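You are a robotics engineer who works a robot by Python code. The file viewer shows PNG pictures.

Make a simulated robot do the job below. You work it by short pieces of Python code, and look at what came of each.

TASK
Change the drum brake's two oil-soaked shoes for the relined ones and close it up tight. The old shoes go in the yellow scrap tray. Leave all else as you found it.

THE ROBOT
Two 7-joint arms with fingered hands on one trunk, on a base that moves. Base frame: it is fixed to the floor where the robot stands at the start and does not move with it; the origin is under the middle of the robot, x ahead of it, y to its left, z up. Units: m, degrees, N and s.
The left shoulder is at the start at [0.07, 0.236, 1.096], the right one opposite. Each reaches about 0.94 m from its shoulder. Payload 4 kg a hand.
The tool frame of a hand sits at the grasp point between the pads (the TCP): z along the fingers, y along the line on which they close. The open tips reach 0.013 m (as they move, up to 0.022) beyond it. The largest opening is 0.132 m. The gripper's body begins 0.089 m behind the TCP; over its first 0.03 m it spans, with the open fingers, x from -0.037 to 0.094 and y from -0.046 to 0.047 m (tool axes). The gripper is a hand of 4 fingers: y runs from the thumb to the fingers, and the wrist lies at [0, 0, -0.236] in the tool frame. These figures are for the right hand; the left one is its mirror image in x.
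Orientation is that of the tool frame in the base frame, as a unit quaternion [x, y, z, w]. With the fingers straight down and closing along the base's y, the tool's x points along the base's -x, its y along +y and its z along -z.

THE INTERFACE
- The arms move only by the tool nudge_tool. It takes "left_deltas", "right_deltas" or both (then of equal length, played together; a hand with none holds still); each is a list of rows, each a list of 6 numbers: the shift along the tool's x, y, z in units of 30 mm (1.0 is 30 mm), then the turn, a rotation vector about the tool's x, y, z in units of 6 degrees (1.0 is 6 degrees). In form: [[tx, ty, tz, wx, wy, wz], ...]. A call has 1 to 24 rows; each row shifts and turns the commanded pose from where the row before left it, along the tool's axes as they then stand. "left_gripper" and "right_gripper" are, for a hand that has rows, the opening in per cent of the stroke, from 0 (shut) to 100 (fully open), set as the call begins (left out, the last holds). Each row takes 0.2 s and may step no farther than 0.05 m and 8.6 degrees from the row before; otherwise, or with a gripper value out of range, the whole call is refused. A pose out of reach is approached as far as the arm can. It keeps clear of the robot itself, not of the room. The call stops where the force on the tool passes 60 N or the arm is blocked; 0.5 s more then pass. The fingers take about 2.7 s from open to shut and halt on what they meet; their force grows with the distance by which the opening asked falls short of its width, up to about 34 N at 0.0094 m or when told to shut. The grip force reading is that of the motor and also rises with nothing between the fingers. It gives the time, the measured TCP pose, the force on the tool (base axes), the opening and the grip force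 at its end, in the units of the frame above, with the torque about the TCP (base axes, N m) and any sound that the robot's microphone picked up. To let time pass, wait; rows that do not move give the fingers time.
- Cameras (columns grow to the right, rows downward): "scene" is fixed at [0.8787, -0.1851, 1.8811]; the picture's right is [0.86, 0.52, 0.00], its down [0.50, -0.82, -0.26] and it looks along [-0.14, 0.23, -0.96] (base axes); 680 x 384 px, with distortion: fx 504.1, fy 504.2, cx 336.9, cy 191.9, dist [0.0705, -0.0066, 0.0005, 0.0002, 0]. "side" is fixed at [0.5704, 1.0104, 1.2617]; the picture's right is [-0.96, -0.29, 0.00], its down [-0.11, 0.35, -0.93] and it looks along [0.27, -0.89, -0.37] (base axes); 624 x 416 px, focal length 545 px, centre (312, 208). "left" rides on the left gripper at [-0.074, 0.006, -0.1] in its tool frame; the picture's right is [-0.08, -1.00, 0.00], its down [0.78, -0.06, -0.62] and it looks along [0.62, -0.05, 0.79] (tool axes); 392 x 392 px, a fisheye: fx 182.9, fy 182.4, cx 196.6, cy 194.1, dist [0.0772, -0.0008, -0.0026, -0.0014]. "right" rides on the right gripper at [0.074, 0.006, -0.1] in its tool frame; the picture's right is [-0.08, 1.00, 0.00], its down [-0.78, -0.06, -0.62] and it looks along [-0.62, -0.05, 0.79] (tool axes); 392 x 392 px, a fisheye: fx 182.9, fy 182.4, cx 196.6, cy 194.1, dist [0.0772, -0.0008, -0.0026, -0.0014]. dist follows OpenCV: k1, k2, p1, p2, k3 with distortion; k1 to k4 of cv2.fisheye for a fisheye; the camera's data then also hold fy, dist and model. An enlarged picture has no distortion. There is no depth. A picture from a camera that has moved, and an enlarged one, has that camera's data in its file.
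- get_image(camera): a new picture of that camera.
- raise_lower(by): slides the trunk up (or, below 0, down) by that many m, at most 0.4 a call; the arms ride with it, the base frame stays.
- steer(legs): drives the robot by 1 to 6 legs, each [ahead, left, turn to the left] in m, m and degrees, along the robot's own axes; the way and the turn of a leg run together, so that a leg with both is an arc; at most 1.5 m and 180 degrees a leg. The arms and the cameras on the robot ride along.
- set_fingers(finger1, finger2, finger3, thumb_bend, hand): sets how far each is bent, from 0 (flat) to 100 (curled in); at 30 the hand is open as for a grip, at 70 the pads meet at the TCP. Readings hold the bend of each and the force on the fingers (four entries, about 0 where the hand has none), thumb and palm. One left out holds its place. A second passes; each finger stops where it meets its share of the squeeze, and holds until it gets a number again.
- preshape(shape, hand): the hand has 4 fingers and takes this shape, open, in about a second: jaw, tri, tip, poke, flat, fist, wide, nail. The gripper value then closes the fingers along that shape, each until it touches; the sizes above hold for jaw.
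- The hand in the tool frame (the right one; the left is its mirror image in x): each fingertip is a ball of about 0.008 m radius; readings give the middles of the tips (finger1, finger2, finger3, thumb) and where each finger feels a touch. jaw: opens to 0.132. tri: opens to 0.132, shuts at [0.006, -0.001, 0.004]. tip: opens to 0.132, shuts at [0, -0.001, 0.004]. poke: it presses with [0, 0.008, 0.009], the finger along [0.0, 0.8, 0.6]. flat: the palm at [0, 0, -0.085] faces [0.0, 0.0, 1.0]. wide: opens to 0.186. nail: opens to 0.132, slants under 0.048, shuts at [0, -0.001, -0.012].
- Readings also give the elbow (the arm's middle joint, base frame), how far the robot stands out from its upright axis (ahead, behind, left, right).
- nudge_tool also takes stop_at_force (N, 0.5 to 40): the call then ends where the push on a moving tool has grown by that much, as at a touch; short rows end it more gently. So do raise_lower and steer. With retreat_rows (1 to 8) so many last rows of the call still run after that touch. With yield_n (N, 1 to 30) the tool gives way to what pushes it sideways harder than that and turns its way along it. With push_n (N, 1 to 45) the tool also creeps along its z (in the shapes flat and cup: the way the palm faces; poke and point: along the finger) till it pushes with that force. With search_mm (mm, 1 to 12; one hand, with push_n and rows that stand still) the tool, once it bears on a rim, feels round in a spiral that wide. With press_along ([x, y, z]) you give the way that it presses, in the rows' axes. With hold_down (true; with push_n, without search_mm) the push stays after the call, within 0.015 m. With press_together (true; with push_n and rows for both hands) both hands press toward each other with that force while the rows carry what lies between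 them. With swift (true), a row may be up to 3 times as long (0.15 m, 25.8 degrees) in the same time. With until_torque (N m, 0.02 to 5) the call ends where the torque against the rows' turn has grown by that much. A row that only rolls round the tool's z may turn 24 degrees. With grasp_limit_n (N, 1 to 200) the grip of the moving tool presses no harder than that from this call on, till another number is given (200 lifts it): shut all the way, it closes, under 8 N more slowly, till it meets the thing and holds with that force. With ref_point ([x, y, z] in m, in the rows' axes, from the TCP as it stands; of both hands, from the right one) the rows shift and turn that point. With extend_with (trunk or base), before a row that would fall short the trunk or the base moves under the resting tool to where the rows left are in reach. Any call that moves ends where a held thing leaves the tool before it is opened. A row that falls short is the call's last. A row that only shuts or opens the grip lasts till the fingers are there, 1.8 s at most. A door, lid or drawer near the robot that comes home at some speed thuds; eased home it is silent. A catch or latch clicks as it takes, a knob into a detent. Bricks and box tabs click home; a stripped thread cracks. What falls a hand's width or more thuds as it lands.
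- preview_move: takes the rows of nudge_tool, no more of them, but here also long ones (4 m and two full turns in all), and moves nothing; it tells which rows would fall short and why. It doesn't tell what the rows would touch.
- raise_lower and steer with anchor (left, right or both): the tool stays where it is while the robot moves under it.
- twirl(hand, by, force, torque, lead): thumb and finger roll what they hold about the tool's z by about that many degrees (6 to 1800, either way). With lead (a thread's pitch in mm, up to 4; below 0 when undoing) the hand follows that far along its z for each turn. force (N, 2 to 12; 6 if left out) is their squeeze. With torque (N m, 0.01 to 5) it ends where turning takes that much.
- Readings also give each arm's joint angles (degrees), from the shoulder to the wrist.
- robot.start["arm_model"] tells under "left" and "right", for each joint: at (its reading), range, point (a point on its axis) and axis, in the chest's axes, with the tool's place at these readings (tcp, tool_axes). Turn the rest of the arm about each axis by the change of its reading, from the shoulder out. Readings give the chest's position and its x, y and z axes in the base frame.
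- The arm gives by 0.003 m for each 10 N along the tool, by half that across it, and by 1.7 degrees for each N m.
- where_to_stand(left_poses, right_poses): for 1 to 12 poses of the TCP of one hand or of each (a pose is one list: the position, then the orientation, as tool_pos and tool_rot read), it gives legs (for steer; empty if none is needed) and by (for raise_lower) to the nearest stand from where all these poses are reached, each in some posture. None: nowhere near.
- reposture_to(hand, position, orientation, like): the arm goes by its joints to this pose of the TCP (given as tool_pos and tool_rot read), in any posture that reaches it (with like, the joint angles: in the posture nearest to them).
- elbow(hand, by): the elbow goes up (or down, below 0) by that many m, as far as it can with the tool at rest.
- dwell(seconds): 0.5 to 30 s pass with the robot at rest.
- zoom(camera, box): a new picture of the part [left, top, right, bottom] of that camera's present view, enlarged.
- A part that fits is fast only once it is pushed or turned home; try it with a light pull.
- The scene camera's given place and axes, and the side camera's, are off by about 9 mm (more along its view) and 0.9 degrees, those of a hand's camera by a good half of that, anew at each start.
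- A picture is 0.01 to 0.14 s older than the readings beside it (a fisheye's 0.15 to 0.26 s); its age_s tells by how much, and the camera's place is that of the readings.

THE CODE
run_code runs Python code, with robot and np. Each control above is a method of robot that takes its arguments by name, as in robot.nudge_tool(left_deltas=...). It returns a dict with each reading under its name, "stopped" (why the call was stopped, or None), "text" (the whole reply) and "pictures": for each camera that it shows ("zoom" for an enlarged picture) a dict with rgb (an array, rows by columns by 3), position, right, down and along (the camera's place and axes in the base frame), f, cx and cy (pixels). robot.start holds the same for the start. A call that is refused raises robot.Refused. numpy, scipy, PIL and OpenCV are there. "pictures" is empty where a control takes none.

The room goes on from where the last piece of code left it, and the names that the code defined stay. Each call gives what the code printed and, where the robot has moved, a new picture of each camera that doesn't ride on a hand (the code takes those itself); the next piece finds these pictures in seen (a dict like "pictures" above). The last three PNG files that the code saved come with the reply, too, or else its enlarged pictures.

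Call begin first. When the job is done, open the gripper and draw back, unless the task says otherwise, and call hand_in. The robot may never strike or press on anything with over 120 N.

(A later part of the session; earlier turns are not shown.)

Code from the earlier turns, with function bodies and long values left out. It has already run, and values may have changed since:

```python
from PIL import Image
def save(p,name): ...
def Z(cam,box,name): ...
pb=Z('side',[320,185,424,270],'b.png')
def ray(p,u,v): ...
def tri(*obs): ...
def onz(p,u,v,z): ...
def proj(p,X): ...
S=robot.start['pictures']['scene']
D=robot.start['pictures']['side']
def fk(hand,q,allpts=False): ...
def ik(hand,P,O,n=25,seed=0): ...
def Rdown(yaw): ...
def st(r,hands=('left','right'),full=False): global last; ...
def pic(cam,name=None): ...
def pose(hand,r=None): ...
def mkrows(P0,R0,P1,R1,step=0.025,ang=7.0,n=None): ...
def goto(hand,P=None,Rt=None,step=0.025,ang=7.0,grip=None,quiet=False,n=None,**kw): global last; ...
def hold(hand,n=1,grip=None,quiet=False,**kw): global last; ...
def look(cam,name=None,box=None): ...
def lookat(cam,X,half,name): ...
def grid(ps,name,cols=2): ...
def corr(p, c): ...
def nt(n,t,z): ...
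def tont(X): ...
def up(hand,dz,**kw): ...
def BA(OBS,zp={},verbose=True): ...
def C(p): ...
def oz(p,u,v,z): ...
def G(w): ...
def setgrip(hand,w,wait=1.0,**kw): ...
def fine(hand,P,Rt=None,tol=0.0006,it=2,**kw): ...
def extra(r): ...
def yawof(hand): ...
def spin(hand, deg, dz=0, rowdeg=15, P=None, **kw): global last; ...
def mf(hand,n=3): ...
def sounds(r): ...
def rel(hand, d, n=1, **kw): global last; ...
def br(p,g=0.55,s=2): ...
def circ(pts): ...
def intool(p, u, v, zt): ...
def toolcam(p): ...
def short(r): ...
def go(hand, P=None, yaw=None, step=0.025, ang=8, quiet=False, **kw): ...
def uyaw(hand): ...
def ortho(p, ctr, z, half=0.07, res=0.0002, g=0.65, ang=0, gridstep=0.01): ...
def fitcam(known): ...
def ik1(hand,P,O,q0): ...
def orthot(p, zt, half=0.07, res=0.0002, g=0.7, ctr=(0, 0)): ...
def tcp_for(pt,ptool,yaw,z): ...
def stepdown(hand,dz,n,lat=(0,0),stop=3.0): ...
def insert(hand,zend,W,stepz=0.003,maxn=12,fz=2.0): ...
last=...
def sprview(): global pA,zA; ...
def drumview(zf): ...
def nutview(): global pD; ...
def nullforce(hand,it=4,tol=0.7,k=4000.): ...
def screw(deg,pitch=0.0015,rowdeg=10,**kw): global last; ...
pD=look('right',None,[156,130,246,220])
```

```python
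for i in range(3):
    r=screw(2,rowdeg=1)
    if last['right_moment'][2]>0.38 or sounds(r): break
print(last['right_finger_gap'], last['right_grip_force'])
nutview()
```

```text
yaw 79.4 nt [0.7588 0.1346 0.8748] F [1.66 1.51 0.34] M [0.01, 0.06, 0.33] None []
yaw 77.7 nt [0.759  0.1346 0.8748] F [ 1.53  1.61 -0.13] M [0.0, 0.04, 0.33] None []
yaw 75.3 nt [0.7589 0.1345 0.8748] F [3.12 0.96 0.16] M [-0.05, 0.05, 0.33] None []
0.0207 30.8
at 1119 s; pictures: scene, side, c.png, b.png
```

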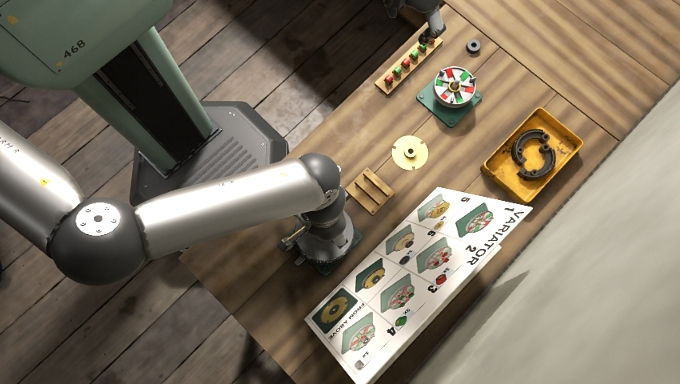

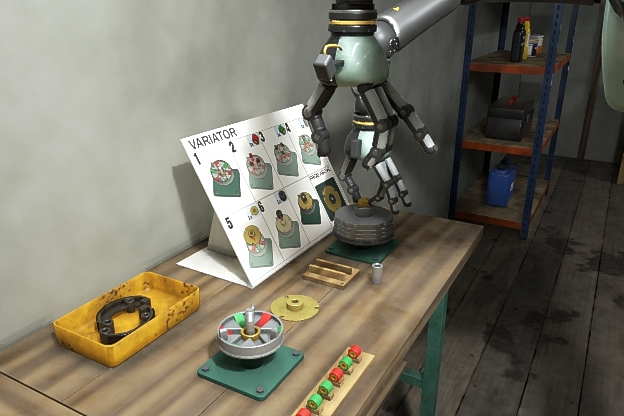

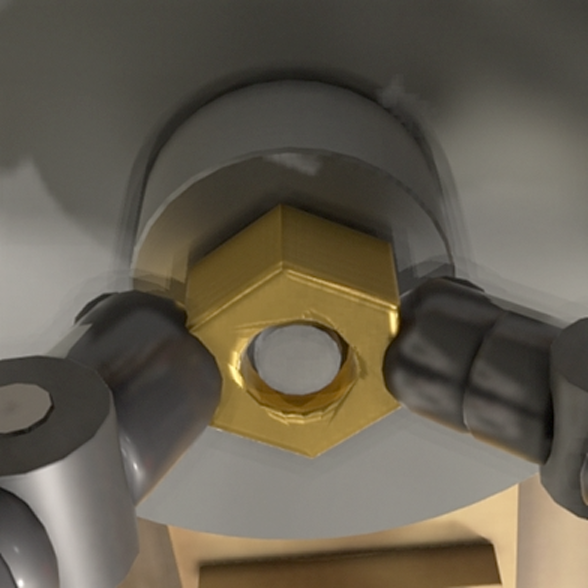

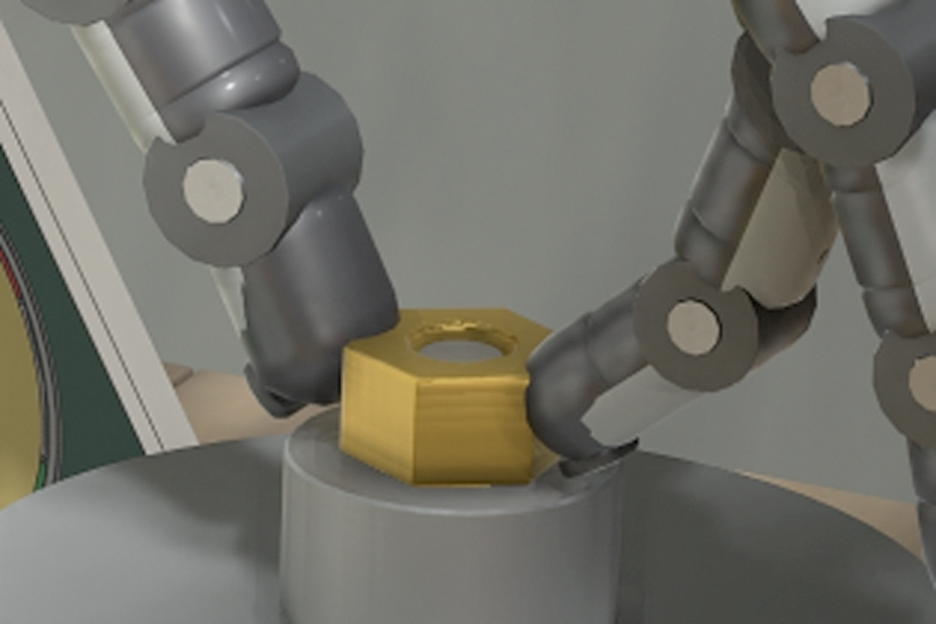

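```python
r=setgrip('right',0.04)
print(sounds(r))
rel('right',[0,0,0.06],4); hold('right',2,quiet=True)
print(tont(pose('right')[0]), last['right_wrist_force'])
pn=look('side',None,[320,185,424,270])
grid([br(pb,.7,1.3),br(pn,.7,1.3)],'b.png',2)
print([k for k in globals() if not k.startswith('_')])
```

```text
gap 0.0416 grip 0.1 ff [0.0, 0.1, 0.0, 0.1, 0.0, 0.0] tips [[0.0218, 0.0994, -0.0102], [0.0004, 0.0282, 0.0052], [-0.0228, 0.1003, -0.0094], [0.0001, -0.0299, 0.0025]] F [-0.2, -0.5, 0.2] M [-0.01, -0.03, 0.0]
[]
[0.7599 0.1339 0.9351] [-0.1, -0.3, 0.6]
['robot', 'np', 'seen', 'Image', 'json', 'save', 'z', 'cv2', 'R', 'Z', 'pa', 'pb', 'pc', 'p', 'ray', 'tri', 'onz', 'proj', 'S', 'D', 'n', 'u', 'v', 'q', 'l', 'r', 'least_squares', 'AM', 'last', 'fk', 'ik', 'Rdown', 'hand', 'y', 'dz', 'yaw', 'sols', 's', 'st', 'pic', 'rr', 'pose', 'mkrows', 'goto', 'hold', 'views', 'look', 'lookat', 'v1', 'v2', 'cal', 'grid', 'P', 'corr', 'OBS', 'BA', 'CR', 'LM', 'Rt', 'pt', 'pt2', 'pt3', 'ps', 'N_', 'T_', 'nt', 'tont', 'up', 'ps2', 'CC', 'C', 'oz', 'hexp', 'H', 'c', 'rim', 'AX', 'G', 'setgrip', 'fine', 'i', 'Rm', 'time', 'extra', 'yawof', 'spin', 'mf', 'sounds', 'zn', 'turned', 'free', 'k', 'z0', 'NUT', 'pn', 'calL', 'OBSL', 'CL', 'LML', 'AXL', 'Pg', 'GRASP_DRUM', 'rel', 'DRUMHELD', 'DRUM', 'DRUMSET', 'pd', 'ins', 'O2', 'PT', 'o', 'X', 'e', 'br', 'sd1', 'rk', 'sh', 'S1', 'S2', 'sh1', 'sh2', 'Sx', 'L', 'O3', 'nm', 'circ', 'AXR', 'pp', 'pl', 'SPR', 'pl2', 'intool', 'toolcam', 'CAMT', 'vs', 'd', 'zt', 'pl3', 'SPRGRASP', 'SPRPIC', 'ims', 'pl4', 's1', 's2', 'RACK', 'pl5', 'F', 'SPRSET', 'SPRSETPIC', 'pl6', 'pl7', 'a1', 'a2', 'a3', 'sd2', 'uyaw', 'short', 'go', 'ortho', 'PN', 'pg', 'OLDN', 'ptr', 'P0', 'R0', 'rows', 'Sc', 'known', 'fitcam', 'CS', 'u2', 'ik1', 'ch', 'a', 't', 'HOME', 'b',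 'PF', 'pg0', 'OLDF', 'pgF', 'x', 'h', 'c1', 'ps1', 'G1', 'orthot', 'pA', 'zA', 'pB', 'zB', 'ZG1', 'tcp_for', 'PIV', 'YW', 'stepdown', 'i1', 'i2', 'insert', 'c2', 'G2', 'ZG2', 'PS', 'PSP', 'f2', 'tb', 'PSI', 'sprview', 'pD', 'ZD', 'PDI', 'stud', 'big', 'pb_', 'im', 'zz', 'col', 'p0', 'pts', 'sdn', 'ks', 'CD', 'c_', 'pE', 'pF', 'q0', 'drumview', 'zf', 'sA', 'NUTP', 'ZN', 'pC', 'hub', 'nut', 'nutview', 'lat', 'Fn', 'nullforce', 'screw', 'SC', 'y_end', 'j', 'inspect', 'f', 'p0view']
at 1123 s; pictures: scene, side, b.png
```

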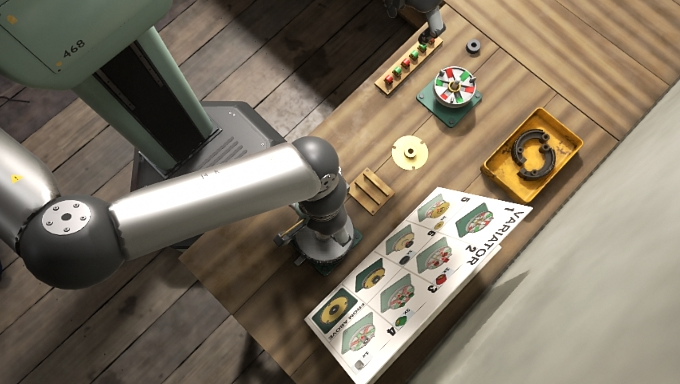

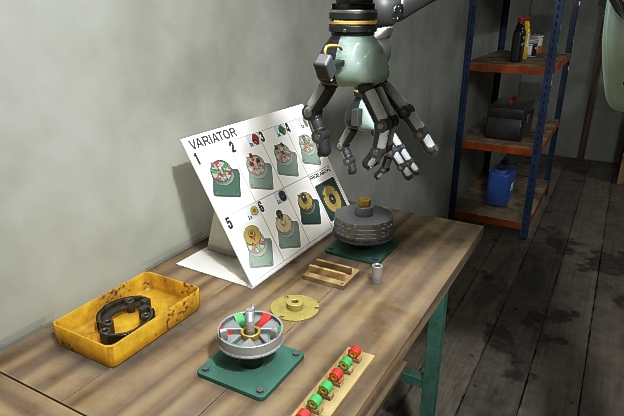

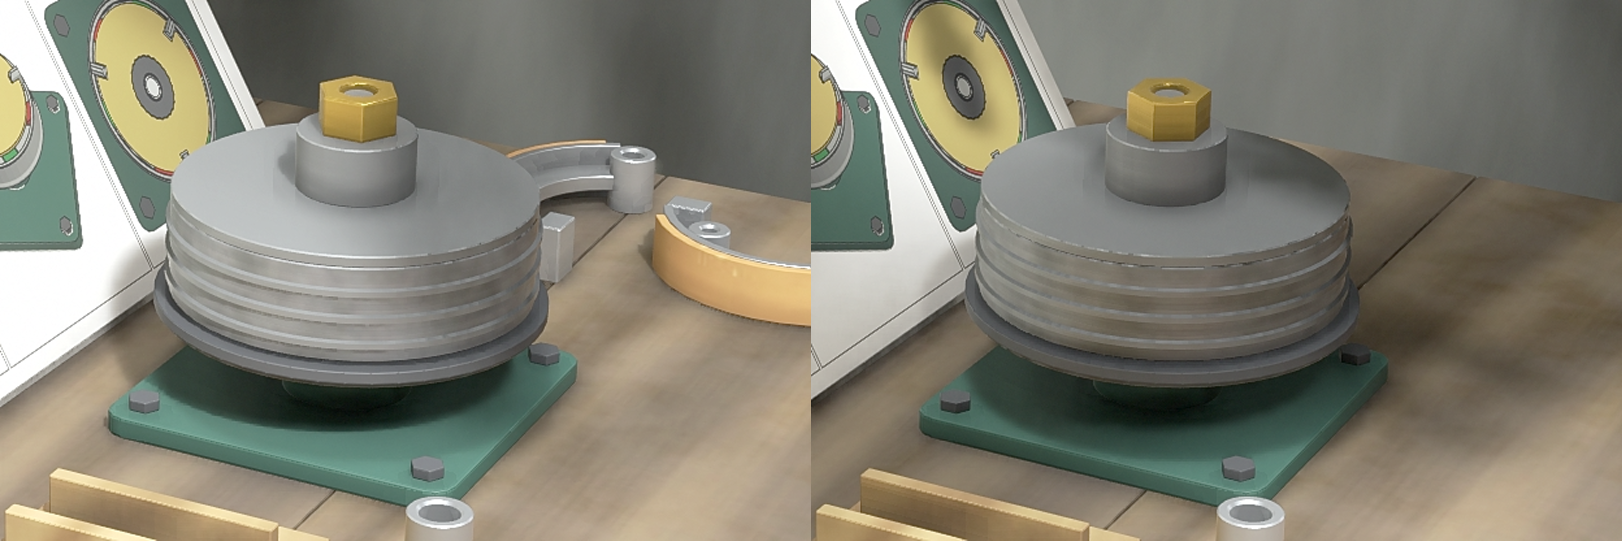

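```python
go('right',nt(0.755,0.13,1.03),77)
go('right',nt(0.62,-0.10,1.06),77)
hold('right',3,grip=100,quiet=True)
print(pose('left')[0], tont(pose('left')[0]))
PL=tont(pose('left')[0])
go('left',nt(0.62,PL[1],1.08),77)
hold('left',3,grip=100,quiet=True)
r=robot.dwell(seconds=2); st(r); print(sounds(r))
sc=look('scene',None,None) if False else robot.get_image(camera='scene')['pictures']['scene']
sd=robot.get_image(camera='side')['pictures']['side']
print(type(S), type(D))
A=np.hstack([S['rgb'],sc['rgb']]); B=np.hstack([D['rgb'],sd['rgb']])
Image.fromarray(A).save('a.png'); Image.fromarray(B).save('b.png')
t1=robot.zoom(camera='scene',box=[470,95,600,215])['pictures']['zoom']['rgb']
Image.fromarray(t1).save('c.png')
```

```text
right at [ 0.7629 -0.04    1.029 ] nt [0.7526 0.1314 1.029 ] yaw 77.0 F [0.5, -0.2, 0.0] stopped None
right at [ 0.585  -0.2372  1.0607] nt [ 0.6232 -0.1006  1.0607] yaw 77.0 F [0.6, 0.3, 0.9] stopped None
[0.7211 0.3249 1.0741] [0.6304 0.4777 1.0741]
t 1129.7 stopped: None
  left pos [0.7216, 0.3234, 1.075] yaw 77.1 z [-0.002 -0.007 -1.   ] F [-0.7, -0.6, 1.1] M [-0.01, 0.0, -0.01] gap 0.0584 grip 0.1
   left hand out of reach, approached as far as the arm can row 1 (row 1: joint 3, 5 at its end (1 is at the shoulder); short by 0.01 m and 0.0 degrees)
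   left joints allow a turn about the tool's z of [120.0, -210.0]
Traceback (most recent call last):
  File "code114", line 6, in <module>
    go('left',nt(0.62,PL[1],1.08),77)
    ~~^^^^^^^^^^^^^^^^^^^^^^^^^^^^^^^
  File "code46", line 13, in go
    if short(r): st(r,(hand,)); raise RuntimeError('short')
                                ^^^^^^^^^^^^^^^^^^^^^^^^^^^
RuntimeError: short
at 1130 s; pictures: scene, side
```

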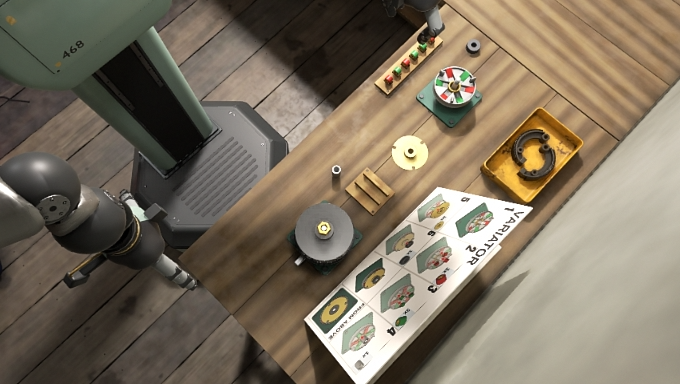

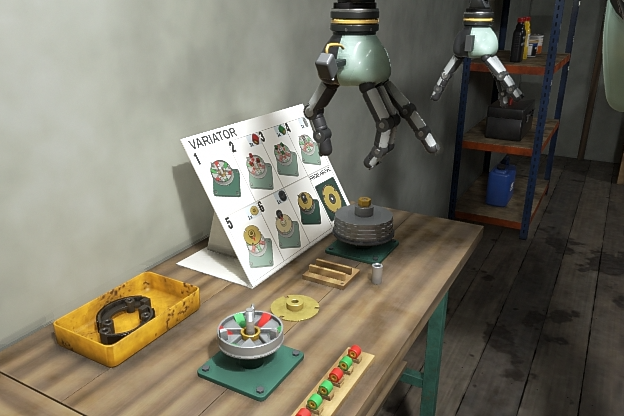

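```python
hold('left',6,grip=100,quiet=True)
r=robot.dwell(seconds=2); st(r); print(sounds(r))
sc=robot.get_image(camera='scene')['pictures']['scene']
sd=robot.get_image(camera='side')['pictures']['side']
g=lambda x: x['rgb'] if isinstance(x,dict) else x
A=np.hstack([g(S),sc['rgb']]); B=np.hstack([g(D),sd['rgb']])
Image.fromarray(A).save('a.png'); Image.fromarray(B).save('b.png')
t1=robot.zoom(camera='scene',box=[470,95,600,215])['pictures']['zoom']['rgb']
Image.fromarray(t1).save('c.png')
```

```text
t 1134.3 stopped: None
  left pos [0.7218, 0.3233, 1.075] yaw 77.1 z [-0.002 -0.007 -1.   ] F [0.5, 0.1, 1.1] M [0.02, 0.02, -0.01] gap 0.1319 grip 0.0
  right pos [0.5842, -0.2369, 1.0625] yaw 77.0 z [-0.002 -0.001 -1.   ] F [-0.3, 0.4, -0.2] M [0.01, -0.03, 0.0] gap 0.132 grip 0.0
   left_mean force [-0.09, -0.23, -0.09]
   right_mean force [-0.04, 0.0, -0.01]
[]
at 1134 s; pictures: scene, side, a.png, b.png, c.png
```

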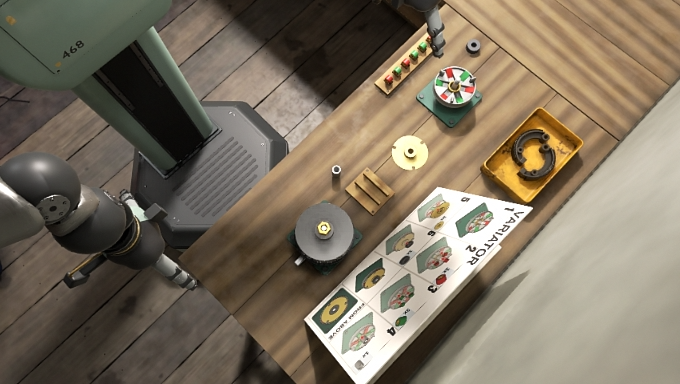

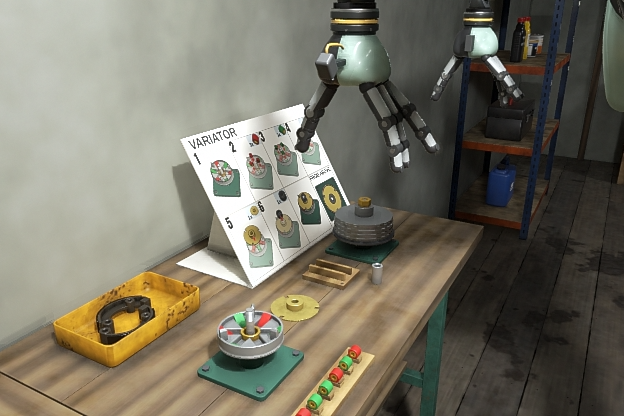

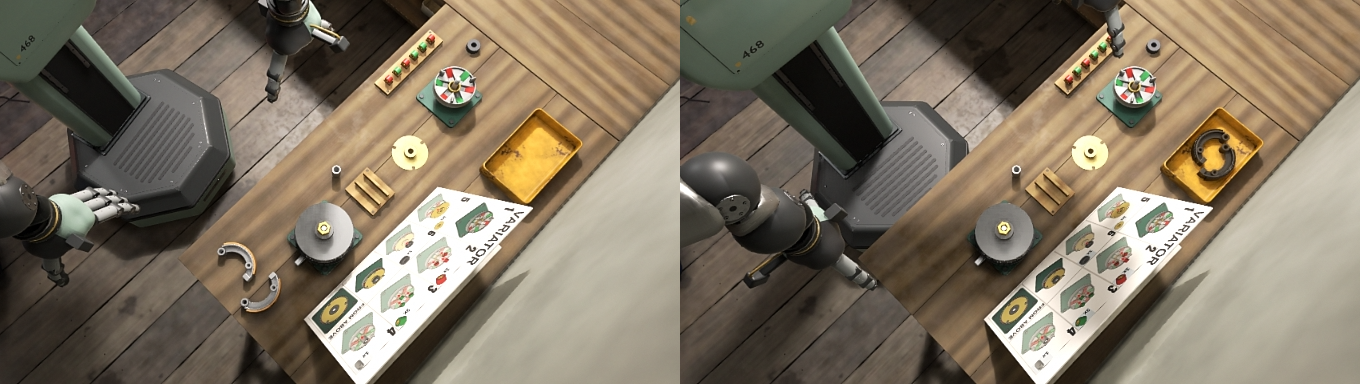

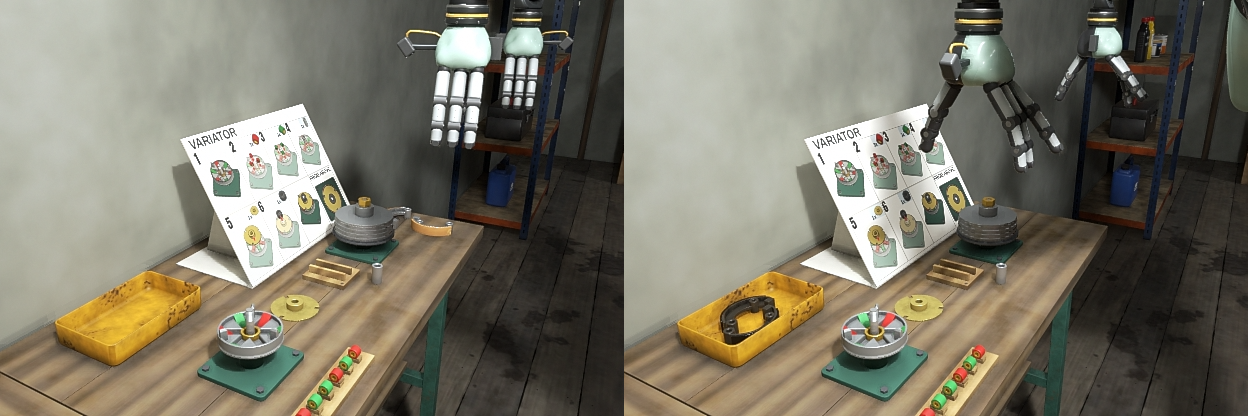

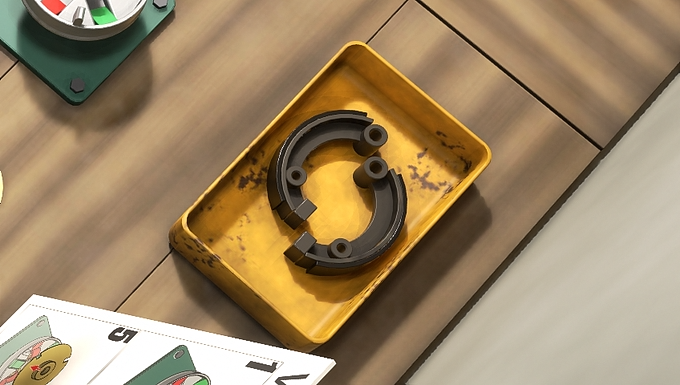

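Request:
hand_in()

```text
Handed in.
```

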